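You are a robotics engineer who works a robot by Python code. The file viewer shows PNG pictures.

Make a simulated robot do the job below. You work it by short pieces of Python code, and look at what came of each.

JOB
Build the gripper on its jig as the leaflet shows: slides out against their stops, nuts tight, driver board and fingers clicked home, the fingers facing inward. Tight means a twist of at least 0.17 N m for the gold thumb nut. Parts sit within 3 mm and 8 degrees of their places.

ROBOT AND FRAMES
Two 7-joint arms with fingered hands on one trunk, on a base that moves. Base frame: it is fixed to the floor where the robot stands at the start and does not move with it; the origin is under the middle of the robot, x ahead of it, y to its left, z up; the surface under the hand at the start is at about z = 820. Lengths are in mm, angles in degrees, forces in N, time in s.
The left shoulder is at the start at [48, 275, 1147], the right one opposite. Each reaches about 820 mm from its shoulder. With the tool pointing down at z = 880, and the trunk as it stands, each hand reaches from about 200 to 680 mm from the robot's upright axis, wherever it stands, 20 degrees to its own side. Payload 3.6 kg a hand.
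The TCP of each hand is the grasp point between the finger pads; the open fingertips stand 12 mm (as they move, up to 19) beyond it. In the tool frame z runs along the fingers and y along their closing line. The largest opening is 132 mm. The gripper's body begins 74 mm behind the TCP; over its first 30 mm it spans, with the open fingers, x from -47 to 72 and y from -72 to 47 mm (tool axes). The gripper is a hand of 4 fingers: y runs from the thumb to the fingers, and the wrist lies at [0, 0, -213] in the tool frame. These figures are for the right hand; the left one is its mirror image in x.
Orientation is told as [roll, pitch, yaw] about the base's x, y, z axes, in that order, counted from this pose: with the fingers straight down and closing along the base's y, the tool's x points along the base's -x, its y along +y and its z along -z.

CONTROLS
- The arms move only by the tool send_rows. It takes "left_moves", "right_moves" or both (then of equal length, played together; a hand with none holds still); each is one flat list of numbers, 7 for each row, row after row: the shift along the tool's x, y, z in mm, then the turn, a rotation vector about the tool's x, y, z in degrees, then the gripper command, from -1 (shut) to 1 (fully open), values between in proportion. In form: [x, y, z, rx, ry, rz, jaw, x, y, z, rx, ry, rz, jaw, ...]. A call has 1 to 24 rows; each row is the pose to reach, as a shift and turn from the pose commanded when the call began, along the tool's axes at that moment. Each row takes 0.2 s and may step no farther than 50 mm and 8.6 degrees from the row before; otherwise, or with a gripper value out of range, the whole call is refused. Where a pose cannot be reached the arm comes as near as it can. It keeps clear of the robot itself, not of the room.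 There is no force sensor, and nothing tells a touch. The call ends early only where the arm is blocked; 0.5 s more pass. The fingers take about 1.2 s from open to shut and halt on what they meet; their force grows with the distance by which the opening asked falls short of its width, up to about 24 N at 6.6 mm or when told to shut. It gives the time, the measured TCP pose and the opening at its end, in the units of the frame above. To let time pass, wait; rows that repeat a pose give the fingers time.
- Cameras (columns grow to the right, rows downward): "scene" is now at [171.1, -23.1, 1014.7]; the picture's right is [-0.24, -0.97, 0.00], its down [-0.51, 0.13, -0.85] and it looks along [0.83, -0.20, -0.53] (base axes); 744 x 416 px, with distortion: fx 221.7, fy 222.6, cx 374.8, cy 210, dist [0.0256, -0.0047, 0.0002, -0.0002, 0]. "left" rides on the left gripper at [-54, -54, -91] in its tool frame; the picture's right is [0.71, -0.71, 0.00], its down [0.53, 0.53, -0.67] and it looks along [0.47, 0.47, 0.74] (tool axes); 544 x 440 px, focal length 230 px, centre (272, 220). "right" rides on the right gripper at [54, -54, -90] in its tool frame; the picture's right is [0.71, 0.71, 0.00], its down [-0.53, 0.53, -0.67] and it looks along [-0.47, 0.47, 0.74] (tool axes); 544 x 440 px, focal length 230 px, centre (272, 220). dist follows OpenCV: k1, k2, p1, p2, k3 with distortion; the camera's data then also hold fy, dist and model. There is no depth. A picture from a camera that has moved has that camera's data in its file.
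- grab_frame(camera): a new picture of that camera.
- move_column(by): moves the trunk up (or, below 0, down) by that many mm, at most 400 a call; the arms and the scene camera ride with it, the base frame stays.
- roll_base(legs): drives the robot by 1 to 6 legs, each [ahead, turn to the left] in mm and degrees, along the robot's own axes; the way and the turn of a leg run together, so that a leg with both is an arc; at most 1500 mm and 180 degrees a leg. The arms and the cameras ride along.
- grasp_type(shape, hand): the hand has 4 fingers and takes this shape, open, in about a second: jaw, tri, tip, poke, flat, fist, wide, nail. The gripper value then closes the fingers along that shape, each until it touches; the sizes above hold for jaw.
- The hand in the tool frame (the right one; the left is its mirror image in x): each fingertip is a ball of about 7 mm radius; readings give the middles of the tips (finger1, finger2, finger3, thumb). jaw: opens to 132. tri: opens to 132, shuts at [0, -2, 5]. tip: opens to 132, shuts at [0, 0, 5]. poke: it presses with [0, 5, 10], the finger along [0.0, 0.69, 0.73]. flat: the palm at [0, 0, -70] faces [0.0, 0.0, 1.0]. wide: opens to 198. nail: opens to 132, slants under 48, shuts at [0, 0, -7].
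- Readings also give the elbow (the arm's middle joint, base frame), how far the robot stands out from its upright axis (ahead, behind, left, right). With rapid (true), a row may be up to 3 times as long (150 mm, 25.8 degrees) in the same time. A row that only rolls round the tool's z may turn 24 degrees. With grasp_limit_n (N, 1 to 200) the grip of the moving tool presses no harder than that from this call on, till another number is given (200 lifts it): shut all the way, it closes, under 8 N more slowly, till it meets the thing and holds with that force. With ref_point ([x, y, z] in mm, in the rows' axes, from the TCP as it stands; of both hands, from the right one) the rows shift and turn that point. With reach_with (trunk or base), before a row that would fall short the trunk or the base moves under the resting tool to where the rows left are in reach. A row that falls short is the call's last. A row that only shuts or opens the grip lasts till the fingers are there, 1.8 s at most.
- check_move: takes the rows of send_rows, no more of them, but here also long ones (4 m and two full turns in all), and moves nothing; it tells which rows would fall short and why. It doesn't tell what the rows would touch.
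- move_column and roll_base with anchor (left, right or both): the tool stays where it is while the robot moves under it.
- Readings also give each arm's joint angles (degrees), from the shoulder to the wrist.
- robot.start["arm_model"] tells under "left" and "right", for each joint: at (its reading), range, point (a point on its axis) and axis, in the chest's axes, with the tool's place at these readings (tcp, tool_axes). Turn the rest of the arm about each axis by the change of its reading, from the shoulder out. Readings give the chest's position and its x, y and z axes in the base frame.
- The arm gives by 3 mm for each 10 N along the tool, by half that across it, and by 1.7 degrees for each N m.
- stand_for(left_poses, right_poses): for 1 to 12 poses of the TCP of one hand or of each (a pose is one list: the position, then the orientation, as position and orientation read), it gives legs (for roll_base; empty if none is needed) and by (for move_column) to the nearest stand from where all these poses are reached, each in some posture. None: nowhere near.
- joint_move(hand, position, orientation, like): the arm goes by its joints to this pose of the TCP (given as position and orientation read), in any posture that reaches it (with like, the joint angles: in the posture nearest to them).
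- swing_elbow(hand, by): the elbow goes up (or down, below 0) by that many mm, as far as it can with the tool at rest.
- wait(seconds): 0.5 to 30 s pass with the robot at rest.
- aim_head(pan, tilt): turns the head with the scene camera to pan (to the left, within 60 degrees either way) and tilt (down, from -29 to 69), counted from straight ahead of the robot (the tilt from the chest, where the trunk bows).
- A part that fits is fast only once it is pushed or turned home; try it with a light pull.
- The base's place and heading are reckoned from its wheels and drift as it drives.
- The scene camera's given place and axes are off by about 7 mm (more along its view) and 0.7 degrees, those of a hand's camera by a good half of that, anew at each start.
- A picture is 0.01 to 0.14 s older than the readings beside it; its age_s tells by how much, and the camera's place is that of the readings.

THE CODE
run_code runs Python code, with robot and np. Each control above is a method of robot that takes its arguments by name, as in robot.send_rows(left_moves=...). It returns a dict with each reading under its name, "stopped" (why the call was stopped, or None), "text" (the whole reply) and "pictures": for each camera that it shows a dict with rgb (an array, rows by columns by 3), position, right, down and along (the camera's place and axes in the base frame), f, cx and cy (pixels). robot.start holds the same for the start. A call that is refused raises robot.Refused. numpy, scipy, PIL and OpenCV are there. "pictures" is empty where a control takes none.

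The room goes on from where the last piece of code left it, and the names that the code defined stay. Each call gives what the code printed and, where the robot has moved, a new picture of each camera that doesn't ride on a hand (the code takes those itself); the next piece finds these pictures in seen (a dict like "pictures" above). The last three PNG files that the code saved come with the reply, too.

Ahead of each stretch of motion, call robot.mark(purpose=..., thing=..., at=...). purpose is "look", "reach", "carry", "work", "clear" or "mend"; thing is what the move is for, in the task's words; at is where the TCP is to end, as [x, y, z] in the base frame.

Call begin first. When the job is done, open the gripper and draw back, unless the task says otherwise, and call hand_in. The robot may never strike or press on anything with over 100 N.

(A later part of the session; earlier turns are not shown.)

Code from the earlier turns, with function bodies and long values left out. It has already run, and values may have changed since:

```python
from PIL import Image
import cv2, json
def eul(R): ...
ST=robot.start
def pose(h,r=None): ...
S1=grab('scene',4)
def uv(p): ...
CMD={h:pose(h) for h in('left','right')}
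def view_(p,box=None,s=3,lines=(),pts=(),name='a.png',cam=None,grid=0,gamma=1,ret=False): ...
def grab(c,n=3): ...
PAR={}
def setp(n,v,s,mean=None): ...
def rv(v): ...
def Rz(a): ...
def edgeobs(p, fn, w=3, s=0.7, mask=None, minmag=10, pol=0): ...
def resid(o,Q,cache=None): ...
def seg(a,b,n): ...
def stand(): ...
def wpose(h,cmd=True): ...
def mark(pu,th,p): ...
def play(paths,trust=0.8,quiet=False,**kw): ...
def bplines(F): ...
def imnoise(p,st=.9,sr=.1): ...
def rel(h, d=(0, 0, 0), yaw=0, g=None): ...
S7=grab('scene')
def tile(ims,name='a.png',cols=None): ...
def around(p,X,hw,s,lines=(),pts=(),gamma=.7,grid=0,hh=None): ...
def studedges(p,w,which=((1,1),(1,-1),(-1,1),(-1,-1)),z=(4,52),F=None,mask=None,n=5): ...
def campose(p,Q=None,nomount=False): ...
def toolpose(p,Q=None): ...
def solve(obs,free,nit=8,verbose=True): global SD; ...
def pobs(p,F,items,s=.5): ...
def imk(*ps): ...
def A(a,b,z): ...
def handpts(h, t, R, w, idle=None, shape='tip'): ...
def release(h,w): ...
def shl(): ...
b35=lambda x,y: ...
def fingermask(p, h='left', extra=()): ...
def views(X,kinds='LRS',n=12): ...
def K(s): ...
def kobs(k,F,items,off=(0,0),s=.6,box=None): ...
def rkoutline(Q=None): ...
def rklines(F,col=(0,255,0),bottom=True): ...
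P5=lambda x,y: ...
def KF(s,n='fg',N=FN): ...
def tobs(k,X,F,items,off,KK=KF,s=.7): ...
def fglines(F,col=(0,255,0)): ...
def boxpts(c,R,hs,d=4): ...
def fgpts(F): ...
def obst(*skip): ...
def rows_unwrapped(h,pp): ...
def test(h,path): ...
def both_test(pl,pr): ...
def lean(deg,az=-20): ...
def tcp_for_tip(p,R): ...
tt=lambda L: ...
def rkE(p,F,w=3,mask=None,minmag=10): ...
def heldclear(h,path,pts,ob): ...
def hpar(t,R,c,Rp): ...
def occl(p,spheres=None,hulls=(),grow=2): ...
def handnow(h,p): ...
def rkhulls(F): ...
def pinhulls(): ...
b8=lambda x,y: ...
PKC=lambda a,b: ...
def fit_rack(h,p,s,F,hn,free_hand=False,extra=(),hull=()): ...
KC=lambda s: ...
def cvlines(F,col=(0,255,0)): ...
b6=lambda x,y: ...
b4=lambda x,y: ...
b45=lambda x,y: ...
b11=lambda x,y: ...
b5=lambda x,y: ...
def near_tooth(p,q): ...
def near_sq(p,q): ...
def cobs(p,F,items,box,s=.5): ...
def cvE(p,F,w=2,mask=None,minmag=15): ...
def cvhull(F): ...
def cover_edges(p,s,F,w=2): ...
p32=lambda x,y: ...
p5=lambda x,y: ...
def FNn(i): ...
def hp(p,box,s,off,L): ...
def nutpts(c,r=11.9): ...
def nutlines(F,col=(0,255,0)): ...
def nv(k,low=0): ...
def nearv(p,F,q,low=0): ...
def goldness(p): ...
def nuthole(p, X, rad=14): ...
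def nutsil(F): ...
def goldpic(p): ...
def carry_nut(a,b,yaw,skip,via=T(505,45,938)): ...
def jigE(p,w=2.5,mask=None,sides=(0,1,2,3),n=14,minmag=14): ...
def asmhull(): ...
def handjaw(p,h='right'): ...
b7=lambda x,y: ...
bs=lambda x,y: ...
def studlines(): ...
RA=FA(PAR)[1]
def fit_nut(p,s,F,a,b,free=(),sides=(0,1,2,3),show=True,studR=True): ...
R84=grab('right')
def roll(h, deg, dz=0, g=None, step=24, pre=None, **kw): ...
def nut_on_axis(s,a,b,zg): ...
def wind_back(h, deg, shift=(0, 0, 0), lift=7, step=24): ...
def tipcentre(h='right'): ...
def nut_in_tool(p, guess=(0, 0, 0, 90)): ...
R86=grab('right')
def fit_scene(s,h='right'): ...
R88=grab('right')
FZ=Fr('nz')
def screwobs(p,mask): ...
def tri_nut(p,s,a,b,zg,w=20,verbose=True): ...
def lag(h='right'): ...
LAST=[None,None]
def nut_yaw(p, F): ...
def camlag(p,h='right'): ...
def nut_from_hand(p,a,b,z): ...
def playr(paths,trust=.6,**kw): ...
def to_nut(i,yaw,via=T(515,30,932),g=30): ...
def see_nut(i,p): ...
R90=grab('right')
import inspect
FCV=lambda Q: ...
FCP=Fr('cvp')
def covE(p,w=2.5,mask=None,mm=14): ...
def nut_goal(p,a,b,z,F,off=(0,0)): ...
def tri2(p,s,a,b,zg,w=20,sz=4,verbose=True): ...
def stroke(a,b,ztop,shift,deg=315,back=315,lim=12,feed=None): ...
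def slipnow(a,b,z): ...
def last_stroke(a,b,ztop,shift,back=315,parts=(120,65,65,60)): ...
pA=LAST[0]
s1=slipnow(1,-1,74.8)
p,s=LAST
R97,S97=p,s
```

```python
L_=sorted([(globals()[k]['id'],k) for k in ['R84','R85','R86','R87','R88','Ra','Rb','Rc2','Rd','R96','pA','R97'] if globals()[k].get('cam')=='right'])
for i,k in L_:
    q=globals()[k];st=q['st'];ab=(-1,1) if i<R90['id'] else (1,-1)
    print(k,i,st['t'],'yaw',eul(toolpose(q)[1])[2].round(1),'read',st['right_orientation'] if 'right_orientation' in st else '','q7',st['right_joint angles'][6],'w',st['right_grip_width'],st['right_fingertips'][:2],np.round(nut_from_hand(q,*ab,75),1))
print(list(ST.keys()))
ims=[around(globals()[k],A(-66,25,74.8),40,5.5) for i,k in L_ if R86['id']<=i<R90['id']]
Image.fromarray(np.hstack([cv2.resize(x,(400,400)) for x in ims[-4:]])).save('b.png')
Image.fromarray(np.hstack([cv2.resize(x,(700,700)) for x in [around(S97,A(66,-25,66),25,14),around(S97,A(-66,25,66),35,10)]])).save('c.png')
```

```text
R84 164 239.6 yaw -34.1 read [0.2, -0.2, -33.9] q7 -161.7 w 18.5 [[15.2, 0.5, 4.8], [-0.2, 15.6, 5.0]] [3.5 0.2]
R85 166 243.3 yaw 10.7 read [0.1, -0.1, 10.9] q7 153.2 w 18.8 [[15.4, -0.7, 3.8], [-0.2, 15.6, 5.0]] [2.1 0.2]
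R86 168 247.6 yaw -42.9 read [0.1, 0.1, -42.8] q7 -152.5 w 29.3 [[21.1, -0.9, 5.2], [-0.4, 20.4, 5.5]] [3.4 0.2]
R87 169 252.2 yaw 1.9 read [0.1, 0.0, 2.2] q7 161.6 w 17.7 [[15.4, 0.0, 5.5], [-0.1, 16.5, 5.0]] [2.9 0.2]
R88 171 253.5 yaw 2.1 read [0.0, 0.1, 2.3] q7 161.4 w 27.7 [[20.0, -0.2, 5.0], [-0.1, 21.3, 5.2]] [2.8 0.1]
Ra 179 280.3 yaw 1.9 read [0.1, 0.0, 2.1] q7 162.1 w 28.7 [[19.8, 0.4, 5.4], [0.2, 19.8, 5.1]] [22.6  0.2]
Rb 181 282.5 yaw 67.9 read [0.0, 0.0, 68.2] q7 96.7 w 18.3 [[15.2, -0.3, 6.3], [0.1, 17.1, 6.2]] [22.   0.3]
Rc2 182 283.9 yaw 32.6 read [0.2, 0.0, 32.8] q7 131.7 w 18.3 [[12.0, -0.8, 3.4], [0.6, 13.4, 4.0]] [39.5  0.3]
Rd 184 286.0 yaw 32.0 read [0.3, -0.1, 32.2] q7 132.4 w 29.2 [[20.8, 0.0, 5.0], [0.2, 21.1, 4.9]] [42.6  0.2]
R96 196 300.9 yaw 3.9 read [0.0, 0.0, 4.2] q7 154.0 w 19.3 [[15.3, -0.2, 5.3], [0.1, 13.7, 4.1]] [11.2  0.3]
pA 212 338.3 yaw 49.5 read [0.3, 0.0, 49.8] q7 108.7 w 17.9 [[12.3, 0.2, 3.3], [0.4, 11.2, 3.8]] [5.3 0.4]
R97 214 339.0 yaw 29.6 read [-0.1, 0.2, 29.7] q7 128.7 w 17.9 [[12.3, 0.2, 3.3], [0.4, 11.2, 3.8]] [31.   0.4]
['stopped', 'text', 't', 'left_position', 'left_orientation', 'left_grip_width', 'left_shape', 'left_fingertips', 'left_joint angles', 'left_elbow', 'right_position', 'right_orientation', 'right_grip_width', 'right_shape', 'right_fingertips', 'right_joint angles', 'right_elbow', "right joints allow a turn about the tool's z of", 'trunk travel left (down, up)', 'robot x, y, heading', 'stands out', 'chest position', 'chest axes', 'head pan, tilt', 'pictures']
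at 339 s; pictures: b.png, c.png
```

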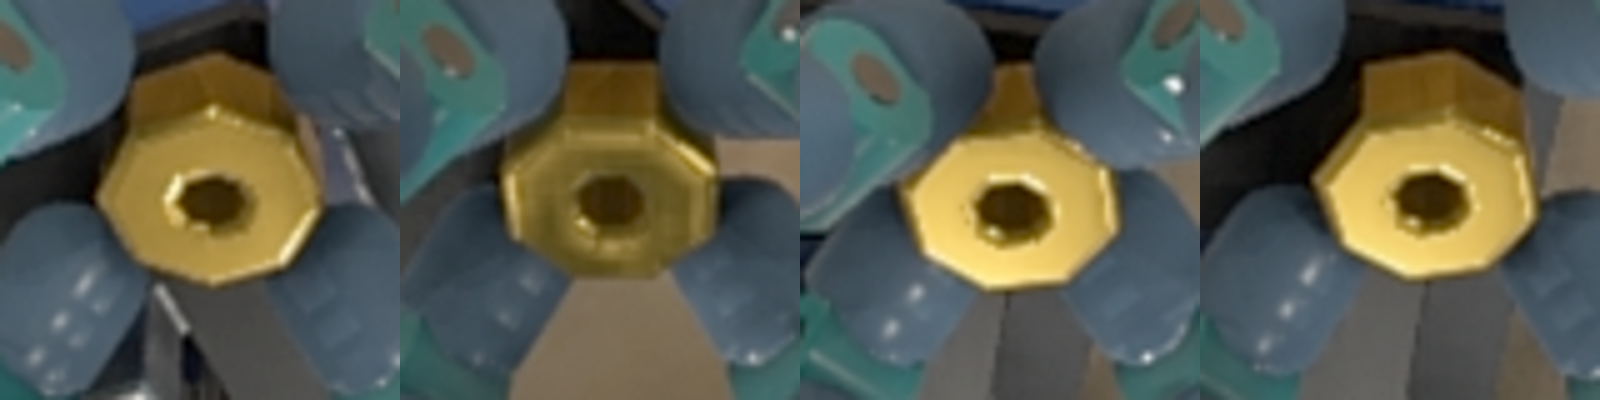

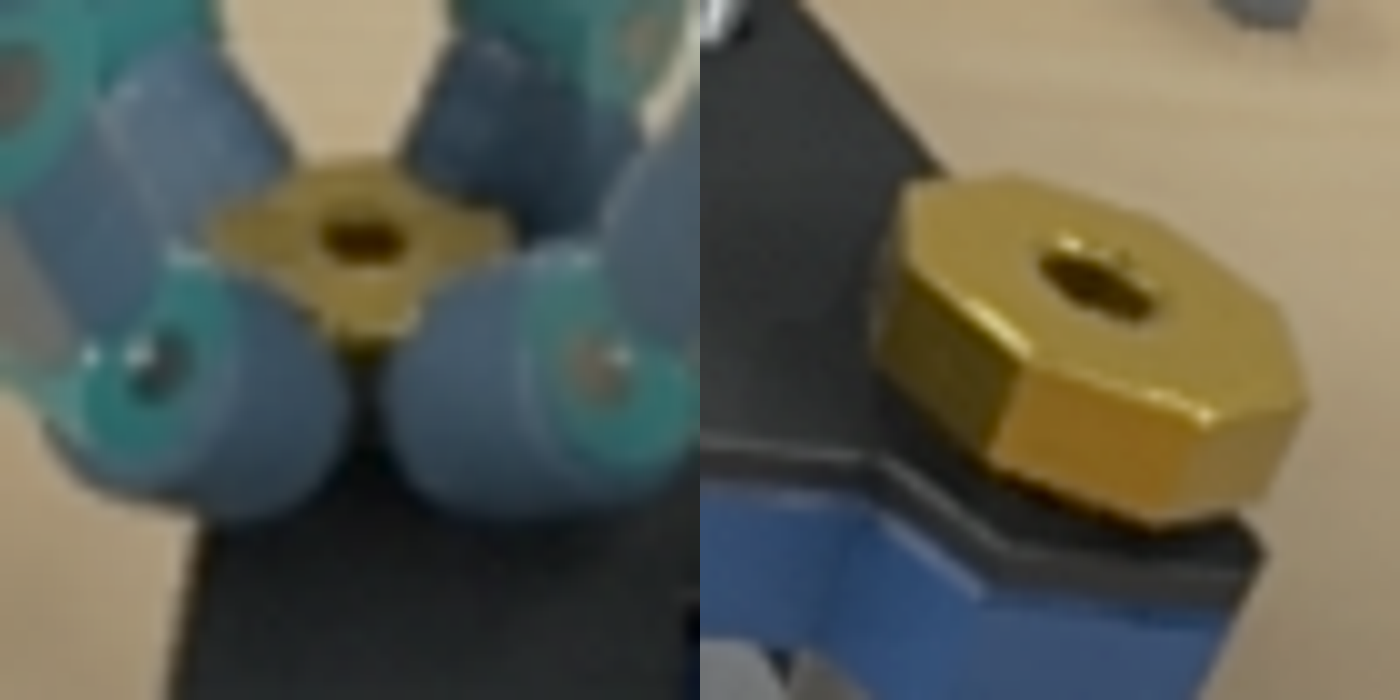

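```python
pA=LAST[0]
roll('right',35);s1=slipnow(1,-1,74.5);print(lag(),s1)
p,s=LAST
print(eul(toolpose(p)[1]),eul(wpose('right')[1]))
tile([around(pA,A(66,-25,74.8),40,9),around(p,A(66,-25,74.8),40,9)],'a.png')
```

```text
t 339.8 err [1.1 3.4 2.1] [0.25 0.12 0.68] w 17.1 q7 163.4 tips [[10.9, 0.2, 3.3], [-0.4, 6.4, 2.3], [-8.8, -0.1, 3.4], [0.5, -9.0, 1.9]]
0.6760439429237837 (np.float64(-13.502925128573146), np.float64(0.5503727569534803), np.float64(26.11851078383713))
[ 0.25  0.29 -5.38] [-0.04 -0.04 -6.01]
at 340 s; pictures: scene, a.png
```

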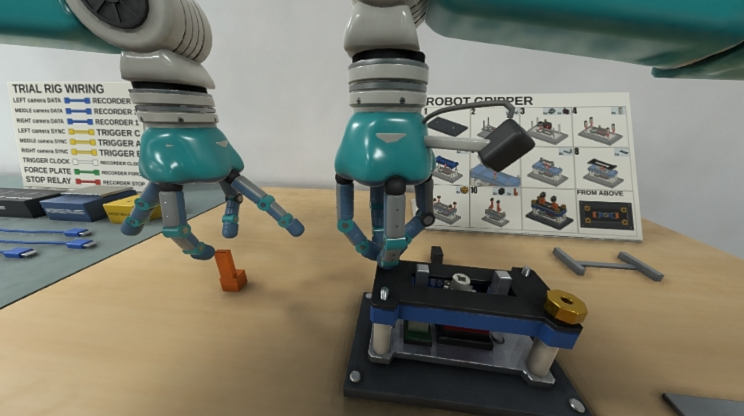

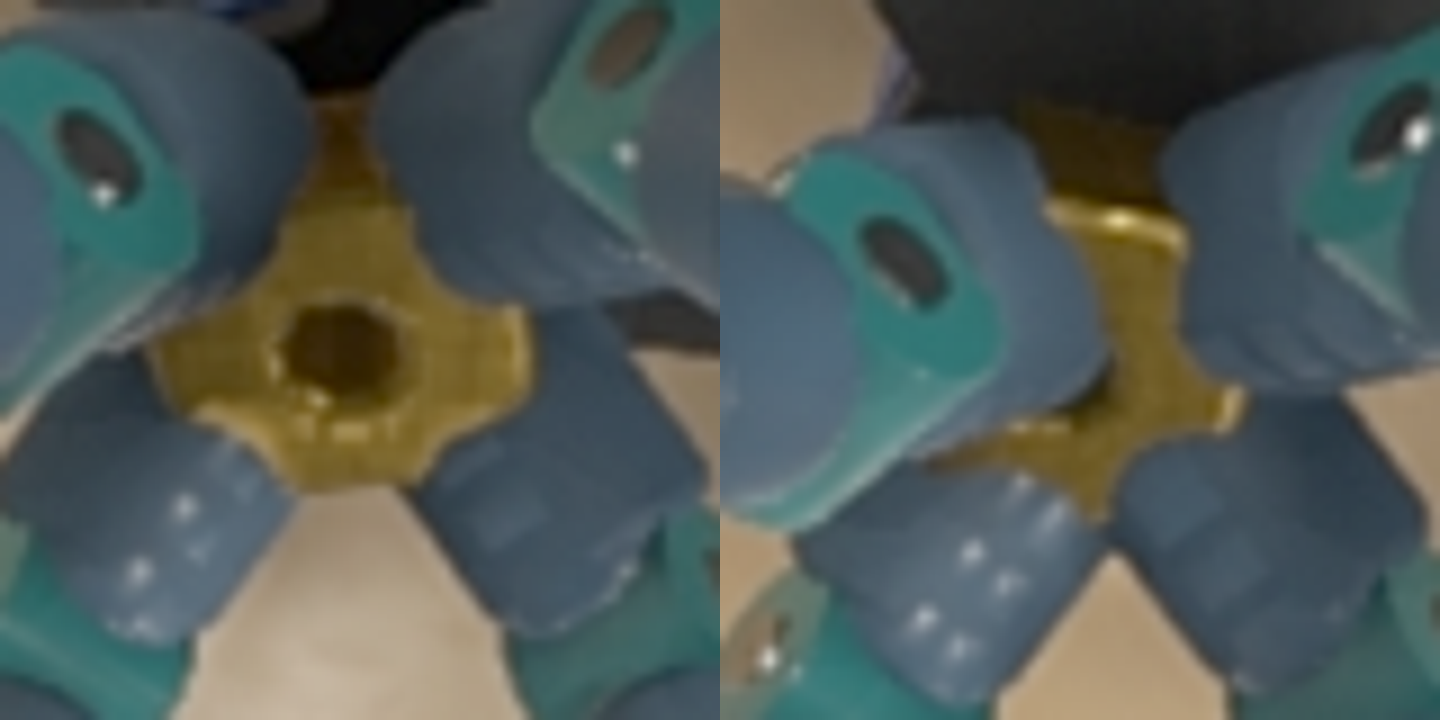

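```python
mark('clear','gold thumb nut',A(66.05,-25,75))
release('right',30)
R98=grab('right');S98=grab('scene');imnoise(R98);imnoise(S98)
print(uv(pose('right')[0]-CMD['right'][0]),ST['right_fingertips'])
tri2(R98,S98,1,-1,74.6,29,sz=2);print(nut_yaw(R98,FZ))
tile([around(R98,A(50,-10,60),130,3.2,lines=cvlines(FCP,(255,0,0))),around(S98,A(0,0,35),150,2.77,lines=cvlines(FCP,(255,0,0))+studlines())],'a.png')
```

```text
opened to 30.8 t 341.3
[-1.23  8.19  4.18] [[22.4, -0.3, 5.2], [-0.1, 20.7, 5.2], [-21.7, -0.3, 5.2], [0.4, -16.1, 2.6]]
nut [ 0.25 -0.51 75.28] sd [0.91 0.67 1.43] in tool [-0.4 -6.7  2.5] holes 1 [12, 54] [[0.9, -0.5, 0.3], [1.0, -0.4, -1.1]] [[-0.6, -0.6, 0.1], [0.0, -0.0]]
(np.float64(16.151075524112173), np.float64(0.40093656588952176))
at 341 s; pictures: scene, a.png
```

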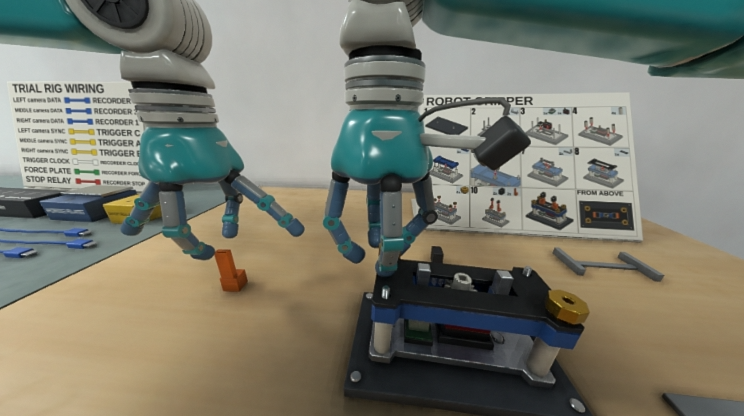

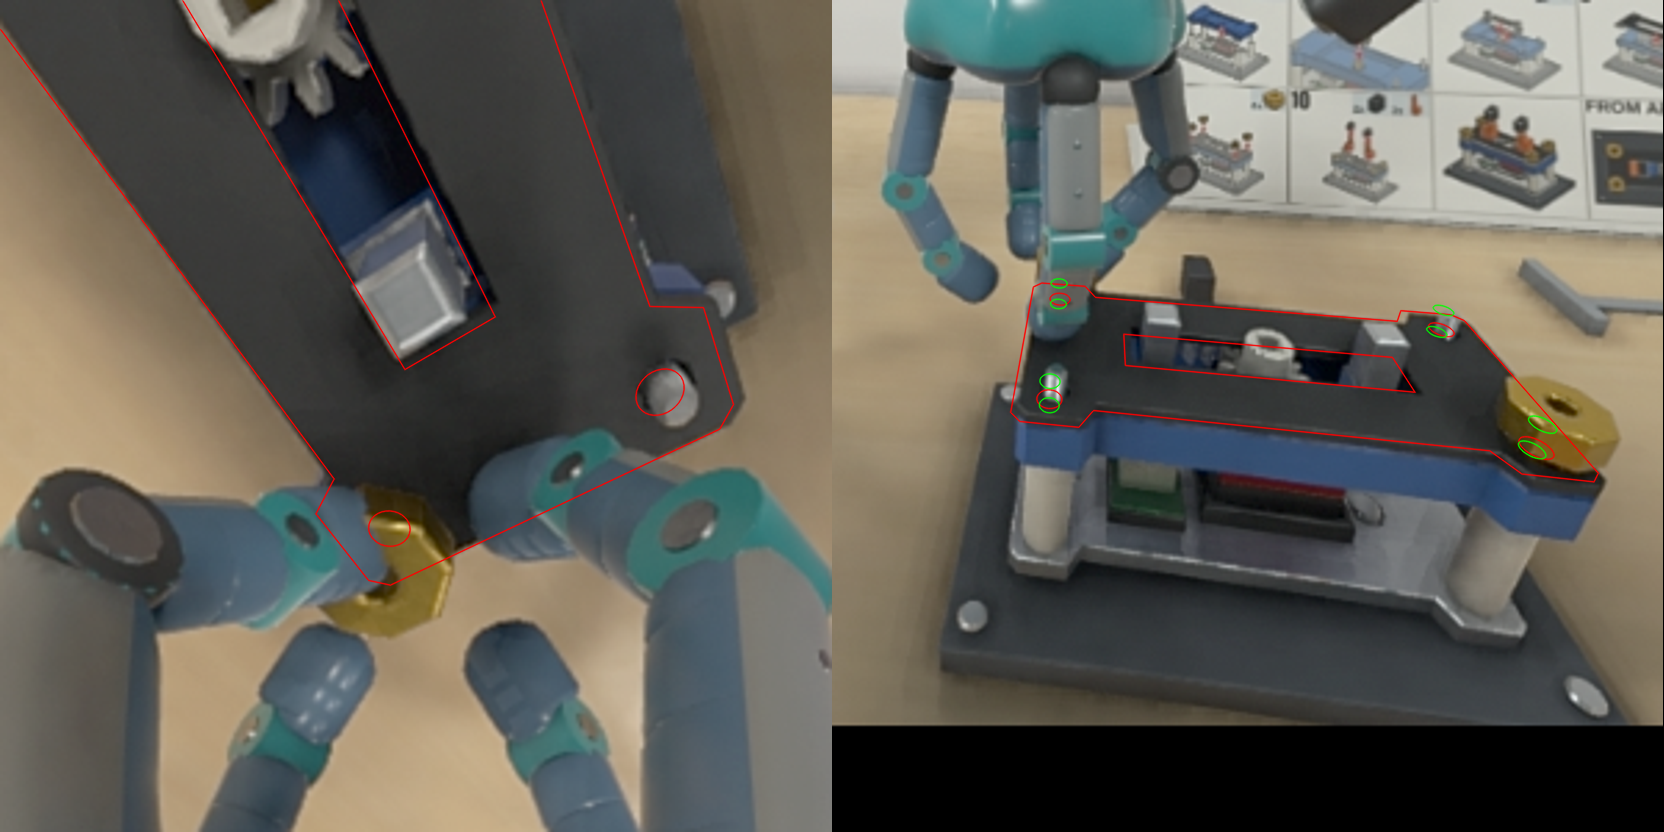

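```python
mark('mend','gold thumb nut',A(72,-25,98))
e=stand()[0]@(pose('right')[0]-CMD['right'][0])
play({'right':[rel('right',e*[.7,.7,1]+[0,0,3]),rel('right',e*[.8,.8,1]+[0,0,10]),rel('right',e*[.8,.8,1]+[0,0,20])]},trust=0)
R99=grab('right');S99=grab('scene');imnoise(R99);imnoise(S99)
print(ST['right_fingertips'])
tri2(R99,S99,1,-1,74.6,29,sz=2);print(nut_yaw(R99,FZ))
tile([around(R99,A(50,-10,60),130,3.2,lines=cvlines(FCP,(255,0,0))),around(S99,A(0,0,35),150,2.77,lines=cvlines(FCP,(255,0,0))+studlines())],'a.png')
```

```text
right t 342.4 uvz [576.4 256.9 937.5] eul [-0.1  0.2 -6. ] err(uvz) cam [ 0.3  0.3 -0.4] read [1.4 0.4 1.2] [-0.   0.3  0. ] w 36.8 q [ 84  12 -63  92 -99 101 165]
[[22.4, -0.3, 5.2], [0.9, 21.5, 5.2], [-21.7, -0.3, 5.2], [0.3, -38.4, 7.8]]
nut [-0.05  1.98 73.36] sd [1.15 0.9  1.91] in tool [ 1.9 -6.5 25.2] holes 1 [6, 32] [[-0.6, -0.1, 0.2], [0.2, -0.6, 0.5]] [[0.8, 0.5], [-0.0, 8.5]]
(np.float64(44.84831197454139), np.float64(0.9974682408296717))
at 342 s; pictures: scene, a.png
```

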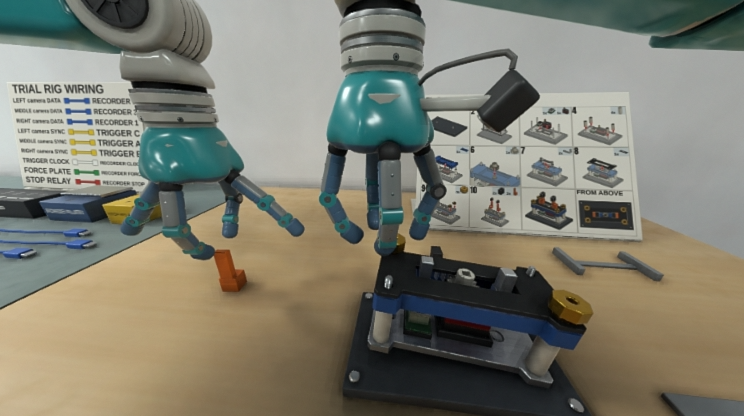

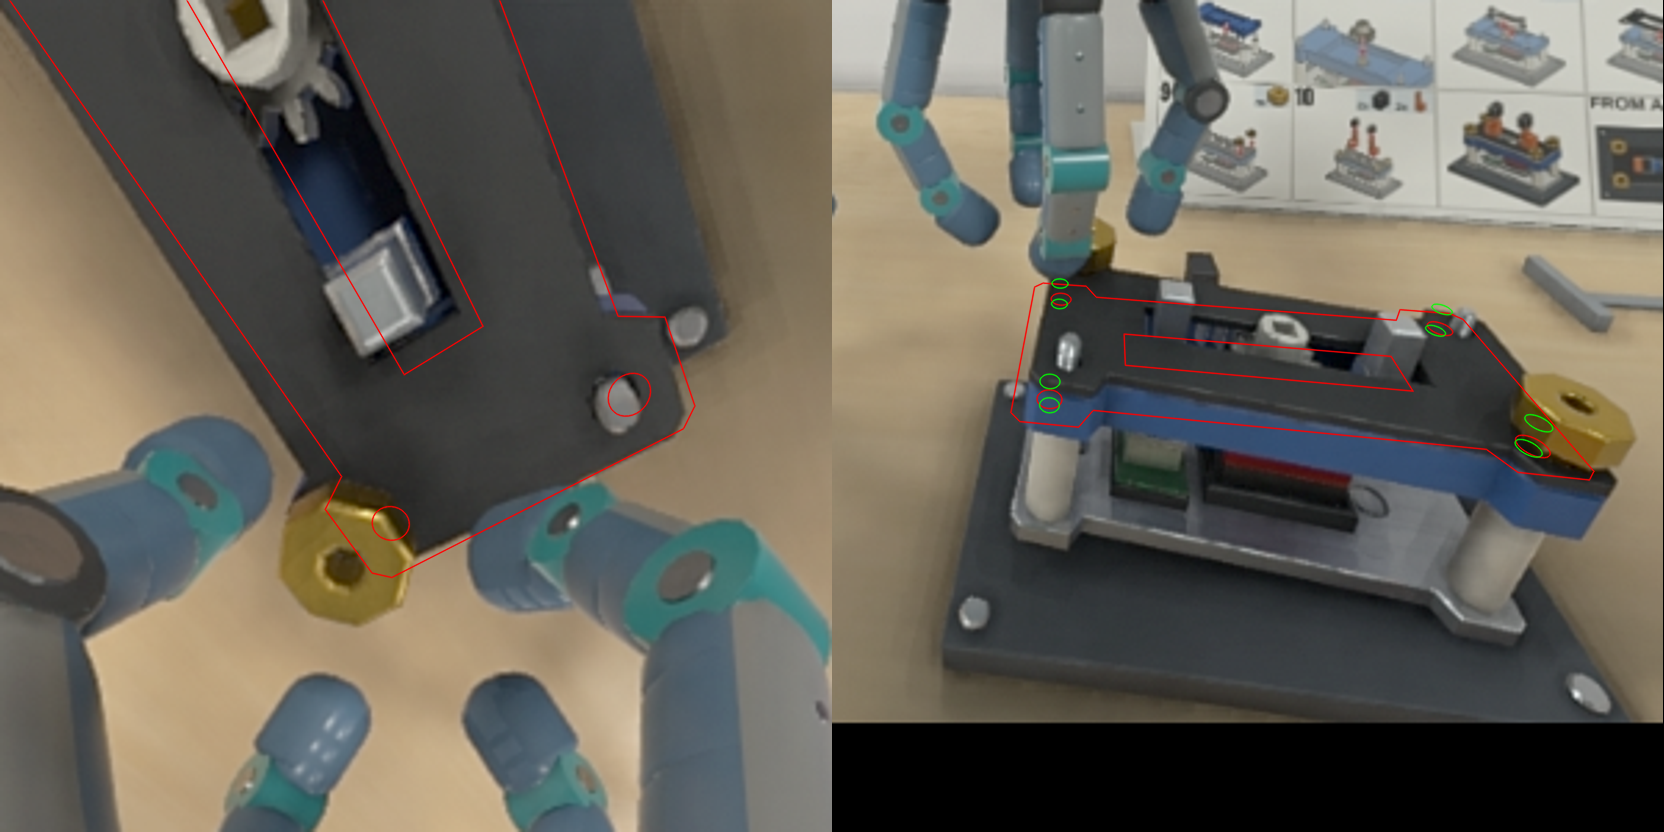

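```python
R100=grab('right');S100=grab('scene');L72=grab('left');imnoise(R100);imnoise(S100);imnoise(L72)
print(R100['st']['t'] if 'st' in R100 else '', ST['right_fingertips'])
tile([around(R100,A(50,-10,60),130,3.2,lines=cvlines(FCP,(255,0,0))),around(S100,A(0,0,35),150,2.77,lines=cvlines(FCP,(255,0,0))+studlines())],'a.png')
view_(L72,None,2,name='b.png',gamma=.7)
```

```text
342.4 [[22.4, -0.3, 5.2], [0.9, 21.5, 5.2], [-21.7, -0.3, 5.2], [0.3, -38.4, 7.8]]
at 342 s; pictures: a.png, b.png
```

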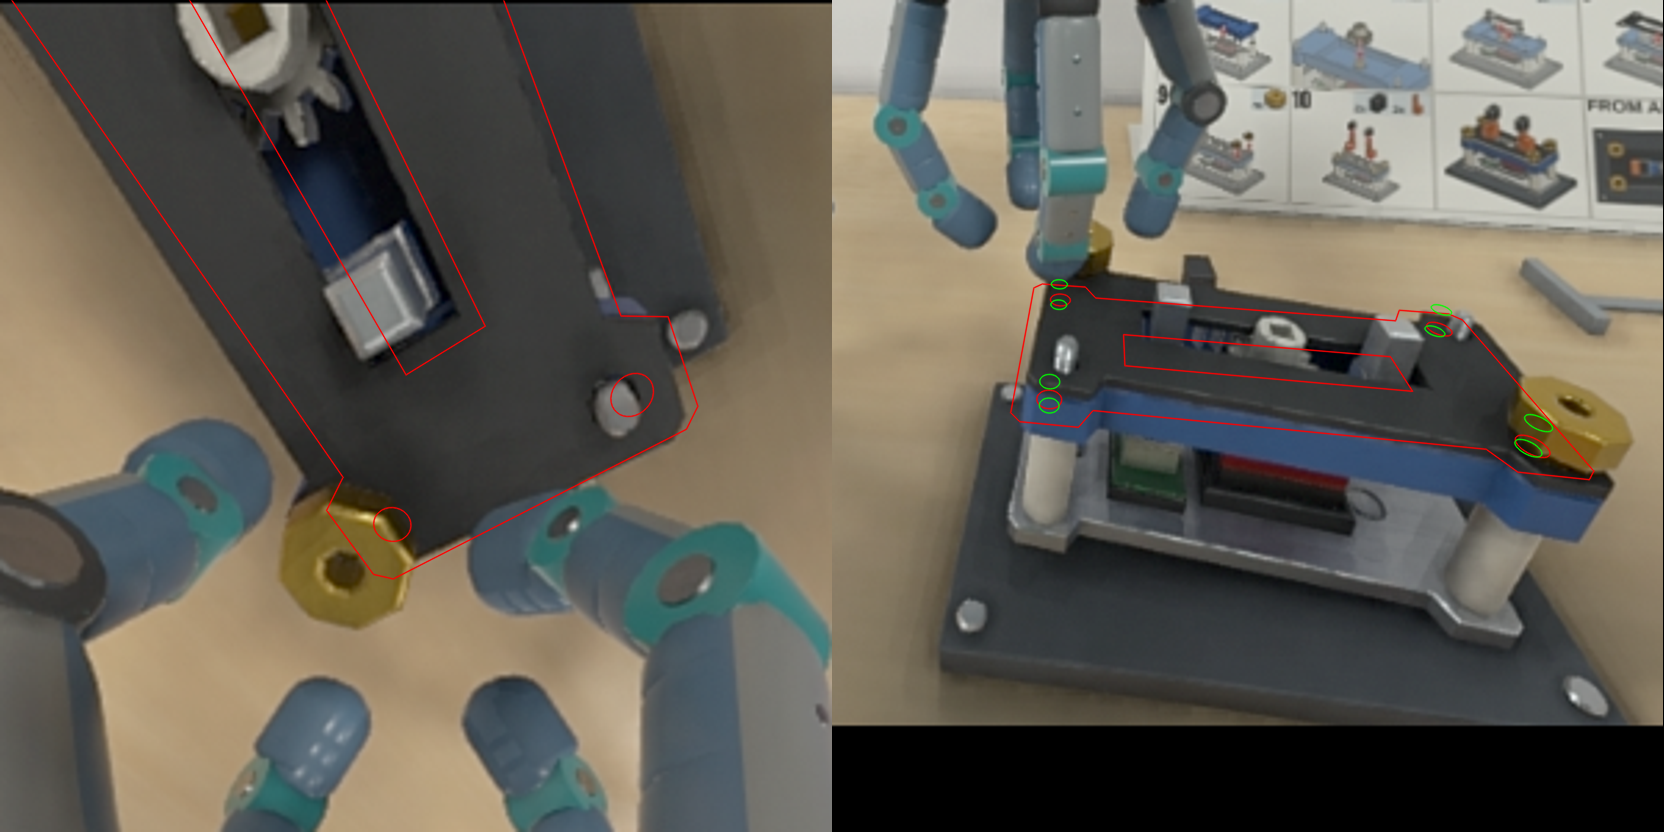

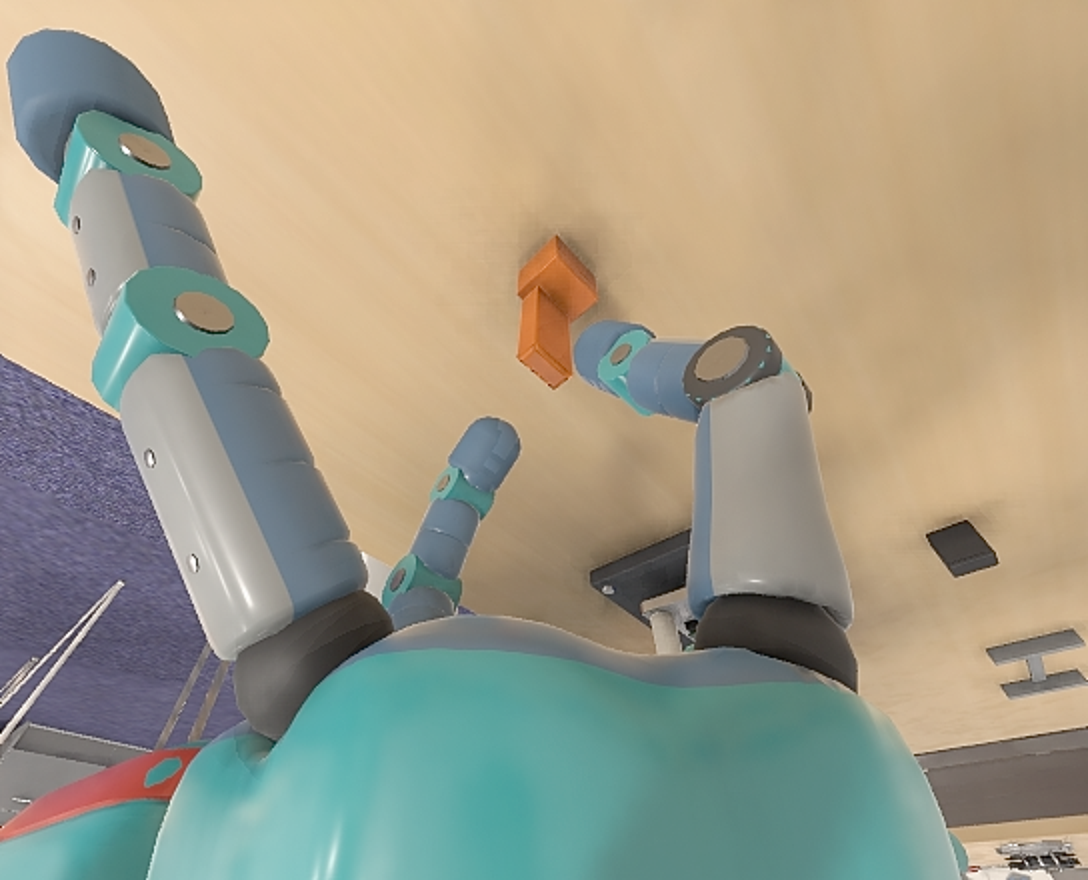

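```python
for k in ['jig','bpg','tipg','bph','bpo','asm','table']: print(k,PAR[k])
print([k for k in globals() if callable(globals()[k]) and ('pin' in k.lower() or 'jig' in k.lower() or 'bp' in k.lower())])
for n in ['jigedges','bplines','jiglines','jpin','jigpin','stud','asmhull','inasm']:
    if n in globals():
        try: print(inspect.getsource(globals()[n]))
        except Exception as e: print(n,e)
vs=[(d,k) for d,k in views(A(0,0,0),'LRS',200) if int(k[1:])<8];print(vs)
```

```text
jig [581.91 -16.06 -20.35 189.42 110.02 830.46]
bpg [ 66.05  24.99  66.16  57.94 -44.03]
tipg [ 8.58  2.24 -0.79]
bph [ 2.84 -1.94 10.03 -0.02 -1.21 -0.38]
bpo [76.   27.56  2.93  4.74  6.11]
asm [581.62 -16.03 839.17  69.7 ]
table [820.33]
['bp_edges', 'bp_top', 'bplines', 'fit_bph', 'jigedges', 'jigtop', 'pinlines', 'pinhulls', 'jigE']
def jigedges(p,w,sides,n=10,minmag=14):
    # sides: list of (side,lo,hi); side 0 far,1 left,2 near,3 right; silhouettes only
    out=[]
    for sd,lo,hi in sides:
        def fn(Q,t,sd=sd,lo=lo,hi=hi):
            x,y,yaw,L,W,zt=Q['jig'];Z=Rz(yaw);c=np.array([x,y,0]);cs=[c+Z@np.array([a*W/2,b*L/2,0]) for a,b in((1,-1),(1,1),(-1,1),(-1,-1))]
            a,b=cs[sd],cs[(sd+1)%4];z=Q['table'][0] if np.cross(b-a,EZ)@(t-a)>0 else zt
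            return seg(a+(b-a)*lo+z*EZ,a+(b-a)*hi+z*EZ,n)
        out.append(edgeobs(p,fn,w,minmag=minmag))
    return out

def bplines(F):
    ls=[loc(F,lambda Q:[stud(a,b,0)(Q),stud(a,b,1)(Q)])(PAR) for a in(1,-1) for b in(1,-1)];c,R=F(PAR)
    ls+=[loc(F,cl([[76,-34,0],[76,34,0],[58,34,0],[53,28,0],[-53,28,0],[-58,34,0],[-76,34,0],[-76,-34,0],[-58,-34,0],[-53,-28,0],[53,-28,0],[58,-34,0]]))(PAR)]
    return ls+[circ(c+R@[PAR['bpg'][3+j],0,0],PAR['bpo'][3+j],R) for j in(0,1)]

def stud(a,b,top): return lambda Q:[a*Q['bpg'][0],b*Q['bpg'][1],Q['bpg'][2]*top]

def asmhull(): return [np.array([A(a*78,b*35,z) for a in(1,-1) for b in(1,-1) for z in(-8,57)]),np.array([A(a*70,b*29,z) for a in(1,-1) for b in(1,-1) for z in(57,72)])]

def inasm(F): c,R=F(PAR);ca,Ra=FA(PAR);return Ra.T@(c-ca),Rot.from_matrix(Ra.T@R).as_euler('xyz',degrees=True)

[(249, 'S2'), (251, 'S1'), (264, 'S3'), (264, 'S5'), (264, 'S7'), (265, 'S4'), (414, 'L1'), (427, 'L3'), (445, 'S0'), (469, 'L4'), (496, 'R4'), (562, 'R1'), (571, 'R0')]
at 342 s; pictures: none, as the robot has not moved
```

```python
tile([around(S1,A(0,0,0),100,4,hh=60),around(S7,A(0,0,0),100,4,hh=60),around(S97,A(0,0,0),100,4,hh=60),around(S100,A(0,0,0),100,4,hh=60)],'a.png',cols=2)
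tile([around(L72,A(66,25,0),45,9),around(R100,A(66,25,0),45,9)],'b.png')
```

```text
at 342 s; pictures: a.png, b.png
```

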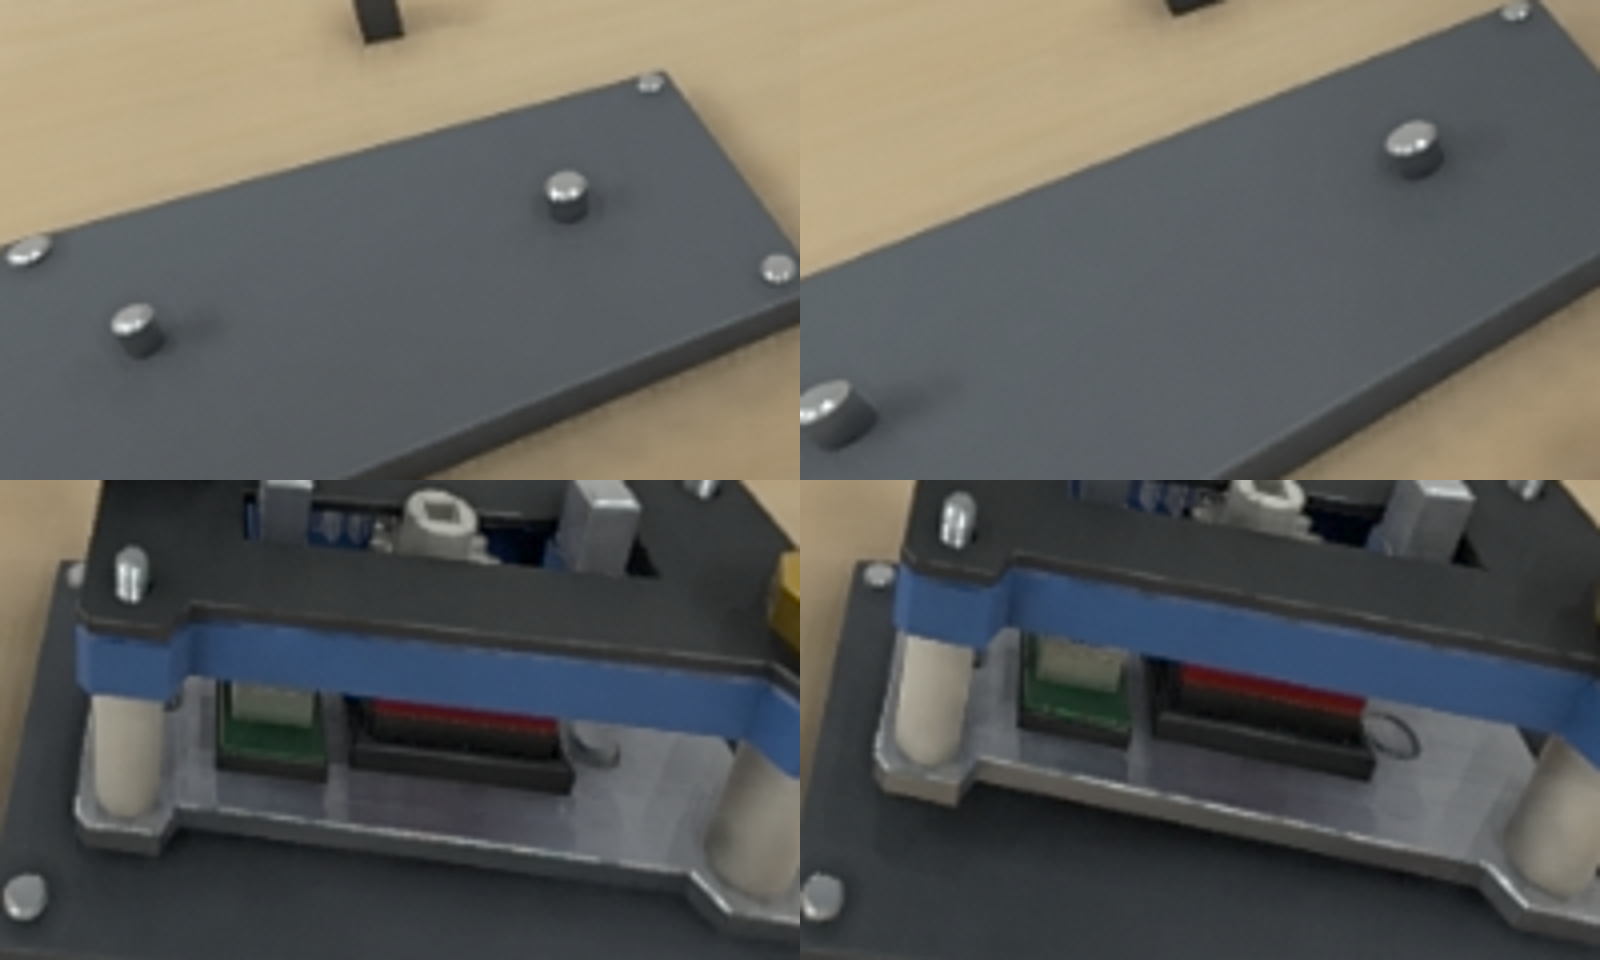

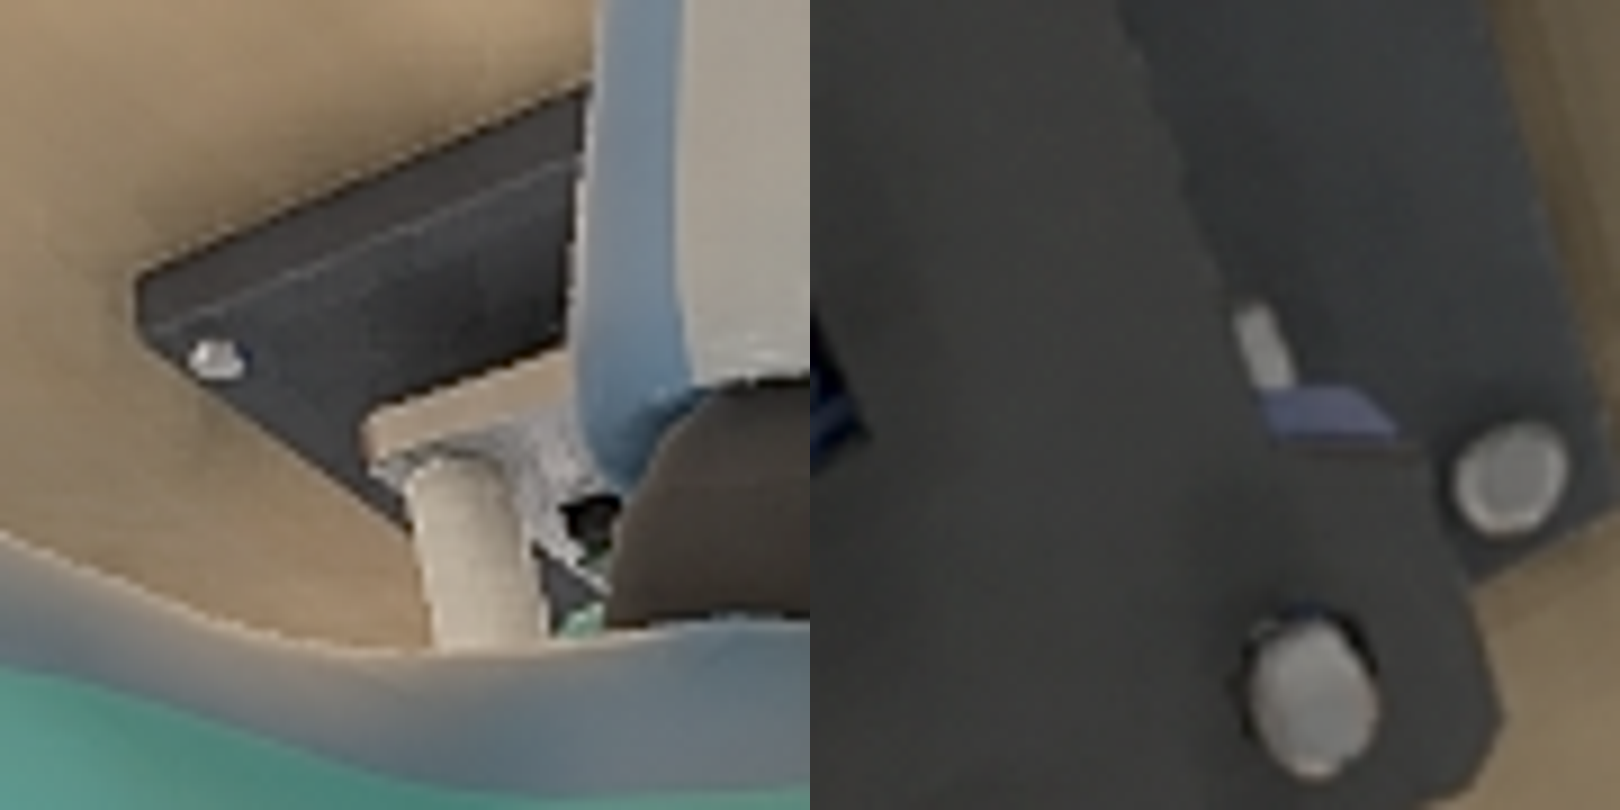

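```python
CVREL=(RA.T@(PAR['cvp'][:3]-A(0,0,0)),Rz(PAR['cvp'][3]-PAR['asm'][3]))
setp('tl',[-.5,0,5,0,0,-3.7],[3,3,4,2,2,2])   # a,b,z shift; yaw; tilt about a; tilt about b (assembly axes)
def FT(Q): v=Q['tl'];return A(*v[:3]),RA@rv([v[4],v[5],0])@Rz(v[3])
def FTC(Q): c,R=FT(Q);return c+R@CVREL[0],R@CVREL[1]
def covE2(p,F,w=2.5,mask=None,mm=14):
    ha,hb,sl,sw,th,hr,wa,ea,eb=PAR['cvg'];out=[]
    segs=[((-50,wa),(50,wa),(0,1),14),((-50,-wa),(50,-wa),(0,-1),14),((ea,-29),(ea,29),(1,0),10),((-ea,-29),(-ea,29),(-1,0),10)]+[((sa*59,sb*eb),(sa*72,sb*eb),(0,sb),3) for sa in(1,-1) for sb in(1,-1)]
    for a,b,nn,n in segs:
        c,R=F(PAR);t,_=campose(p);z=-th if (R.T@(t-c)-[*a,0])[:2]@np.array(nn)>0 else 0
        def fn(Q,t,a=a,b=b,n=n,z=z):
            c,R=F(Q);return seg(c+R@[*a,z],c+R@[*b,z],n)
        out.append(edgeobs(p,fn,w,mask=mask,minmag=mm))
    return out
def nuthulls(F,which): c,R=F(PAR);return [np.array([c+R@[66.05*aa+12.5*np.cos(t),25*bb+12.5*np.sin(t),z] for t in np.arange(0,6.28,.5) for z in(58,75.5)]) for aa,bb in which]
def tlhull(): c,R=FT(PAR);return [np.array([c+R@[a*79,b*36,z] for a in(1,-1) for b in(1,-1) for z in(-9,60)])]+nuthulls(FT,[(1,-1),(-1,1)])
def fit_tilt(p,s,ws=(7,4,2.5,2),w=30,extra=(),nuts=((1,-1),(-1,1))):
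    HS=handpts('right',*toolpose(p),w,shape='jaw')
    for it,ww in enumerate(ws):
        E=jigE(p,3,occl(p,HS[:-5],tlhull(),3),n=24)+jigE(s,3,occl(s,HS,tlhull(),2),(1,2,3),n=24)
        E+=covE2(p,FTC,ww,occl(p,HS[:-5],nuthulls(FT,nuts),3))+covE2(s,FTC,min(ww,3),occl(s,HS,nuthulls(FT,nuts),2))
        if it>0: E+=studedges(s,2,which=[k for k in((1,1),(-1,-1)) if k not in nuts],z=(60,64),n=3,F=FT,mask=occl(s,HS,[],1))
        H=[]
        for im,ab in((p,(1,-1)),(s,(-1,1))):
            x=[66.05*ab[0],25*ab[1],74.6];c,R=FT(PAR)
            try: H+=pobs(im,FT,[(x,nuthole(im,c+R@x,14)[0])],.3)
            except Exception as e: print('nohole',ab)
        solve(E+H+list(extra),['tl']+imk(p,s),verbose=False)
    c,R=FT(PAR);print('tl',PAR['tl'].round(2),SD['tl'].round(2),[PAR[k][:3].round(1).tolist() for k in imk(p,s)],[np.round(resid(x,PAR),1).tolist() for x in H])
    for nm,x in(('left hole bottom',[57.94,0,-8.7]),('right hole bottom',[-44.03,0,-8.7]),('corners',[76,34,-8.7]),('',[76,-34,-8.7]),('',[-76,34,-8.7]),('',[-76,-34,-8.7])): print(nm,x,(RA.T@(c+R@x-A(0,0,0))-x).round(1))
    return E
E=fit_tilt(R100,S100)
ls=lambda:cvlines(FTC,(255,0,0))+bplines(FT)
tile([around(R100,A(50,-10,60),130,3.2,lines=ls()),around(S100,A(0,0,35),130,3.2,lines=ls())],'a.png')
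tile([around(L72,A(66,25,0),45,9,lines=ls())],'b.png')
```

```text
tl [-1.08 -1.92  6.43 -2.25 -0.77 -4.61] [0.33 0.53 0.46 0.2  0.27 0.24] [[0.6, 0.2, 0.4], [0.2, -0.7, 0.7]] [[0.6, -0.0], [-0.0, -0.3]]
left hole bottom [57.94, 0, -8.7] [-0.6 -4.3 11.1]
right hole bottom [-44.03, 0, -8.7] [-0.2 -0.3  2.9]
corners [76, 34, -8.7] [ 0.7 -5.  12.3]
 [76, -34, -8.7] [-2.  -4.9 13. ]
 [-76, 34, -8.7] [ 1.3  0.9 -0. ]
 [-76, -34, -8.7] [-1.4  0.9  0.7]
at 342 s; pictures: a.png, b.png
```

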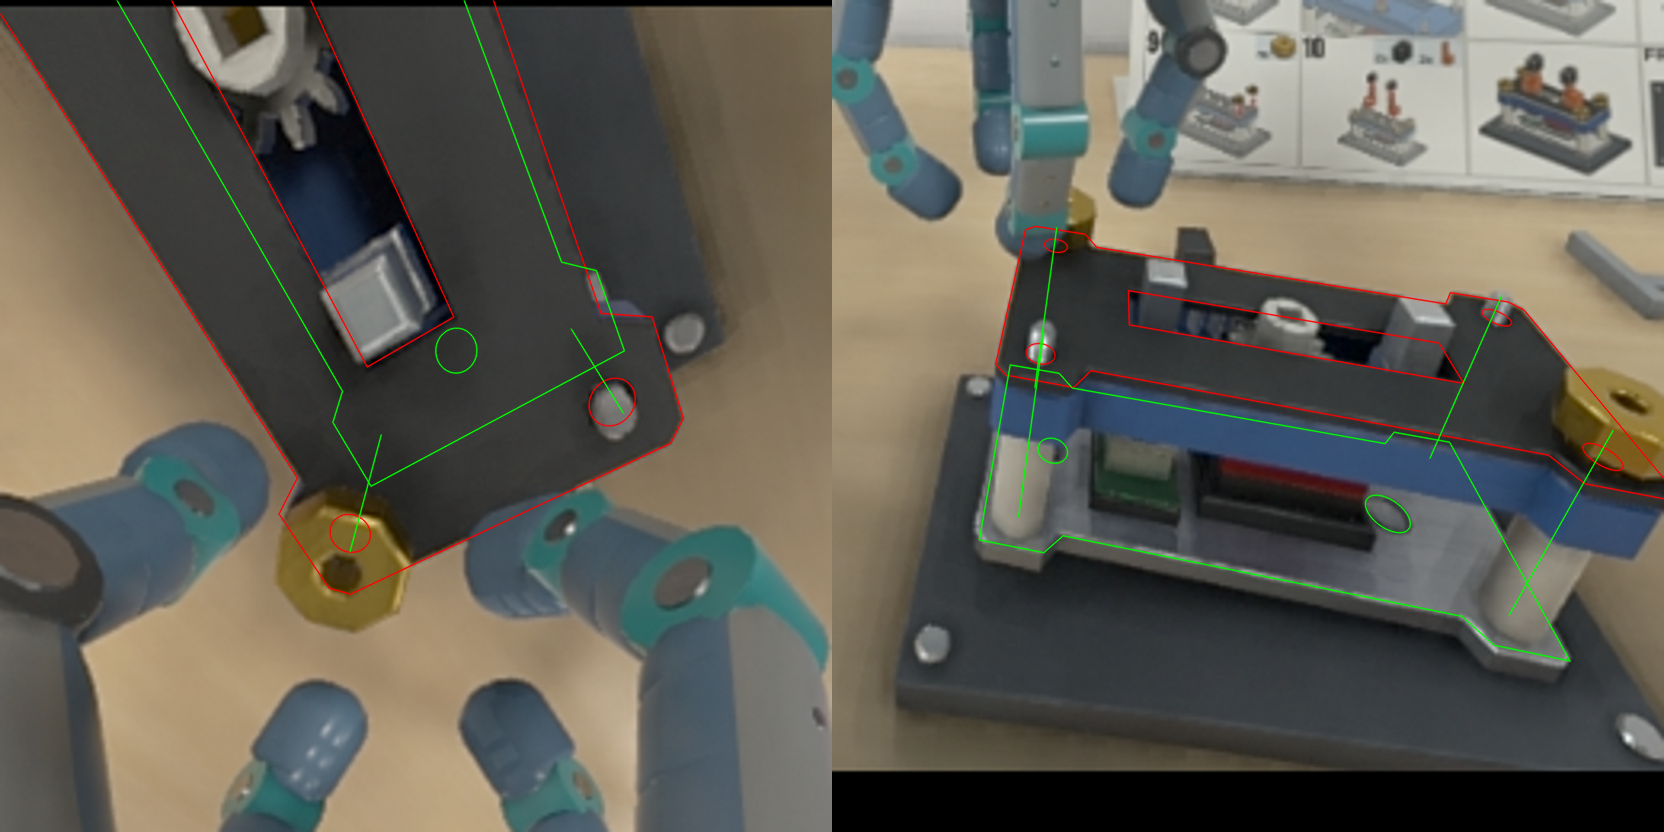

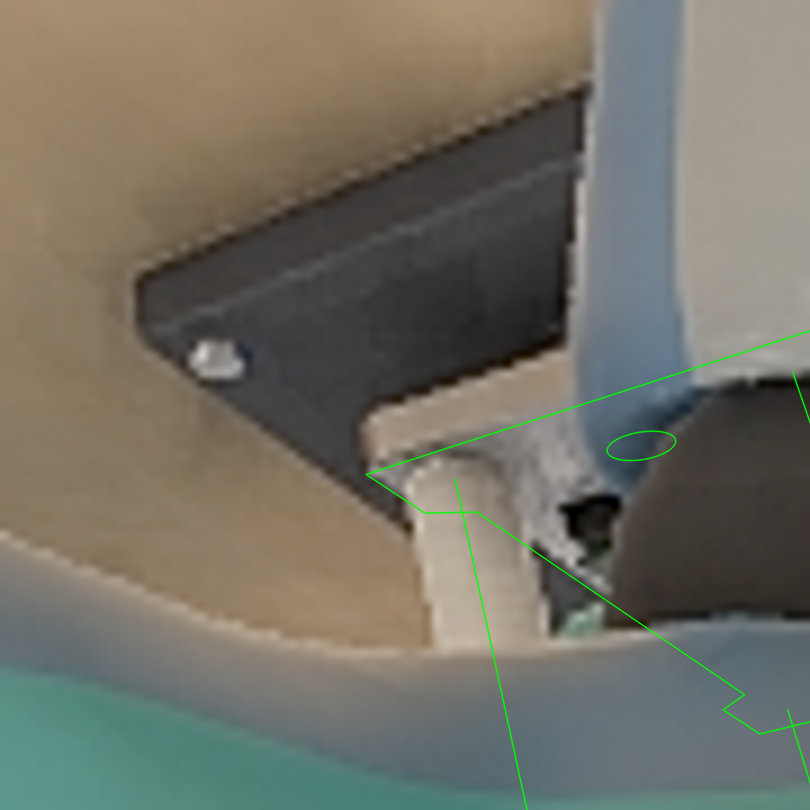

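```python
def FNB(Q): c,R=FT(Q);return c+R@[66.05,-25,74.6],R
cN,RN=FNB(PAR);t,R=toolpose(R100)
print('nut in asm',RA.T@(cN-A(0,0,0)),'in tool',R.T@(cN-t),'flats',nut_yaw(R100,FNB))
RT=RN@RA.T
def octl(h): return [(np.array([cN+RT@np.array([11.9*np.cos(np.radians(h+22.5+45*i)),11.9*np.sin(np.radians(h+22.5+45*i)),-.4]) for i in range(9)]),(255,0,255))]
fl=nut_yaw(R100,FNB)[0]
tile([around(R100,cN,35,10,lines=octl(fl)),around(R100,cN,35,10,lines=octl(25))],'a.png')
```

```text
nut in asm [ 57.72 -28.44  86.38] in tool [  0.06 -16.33  12.42] flats (np.float64(21.43945958433253), np.float64(0.30862485926299205))
at 342 s; pictures: a.png
```

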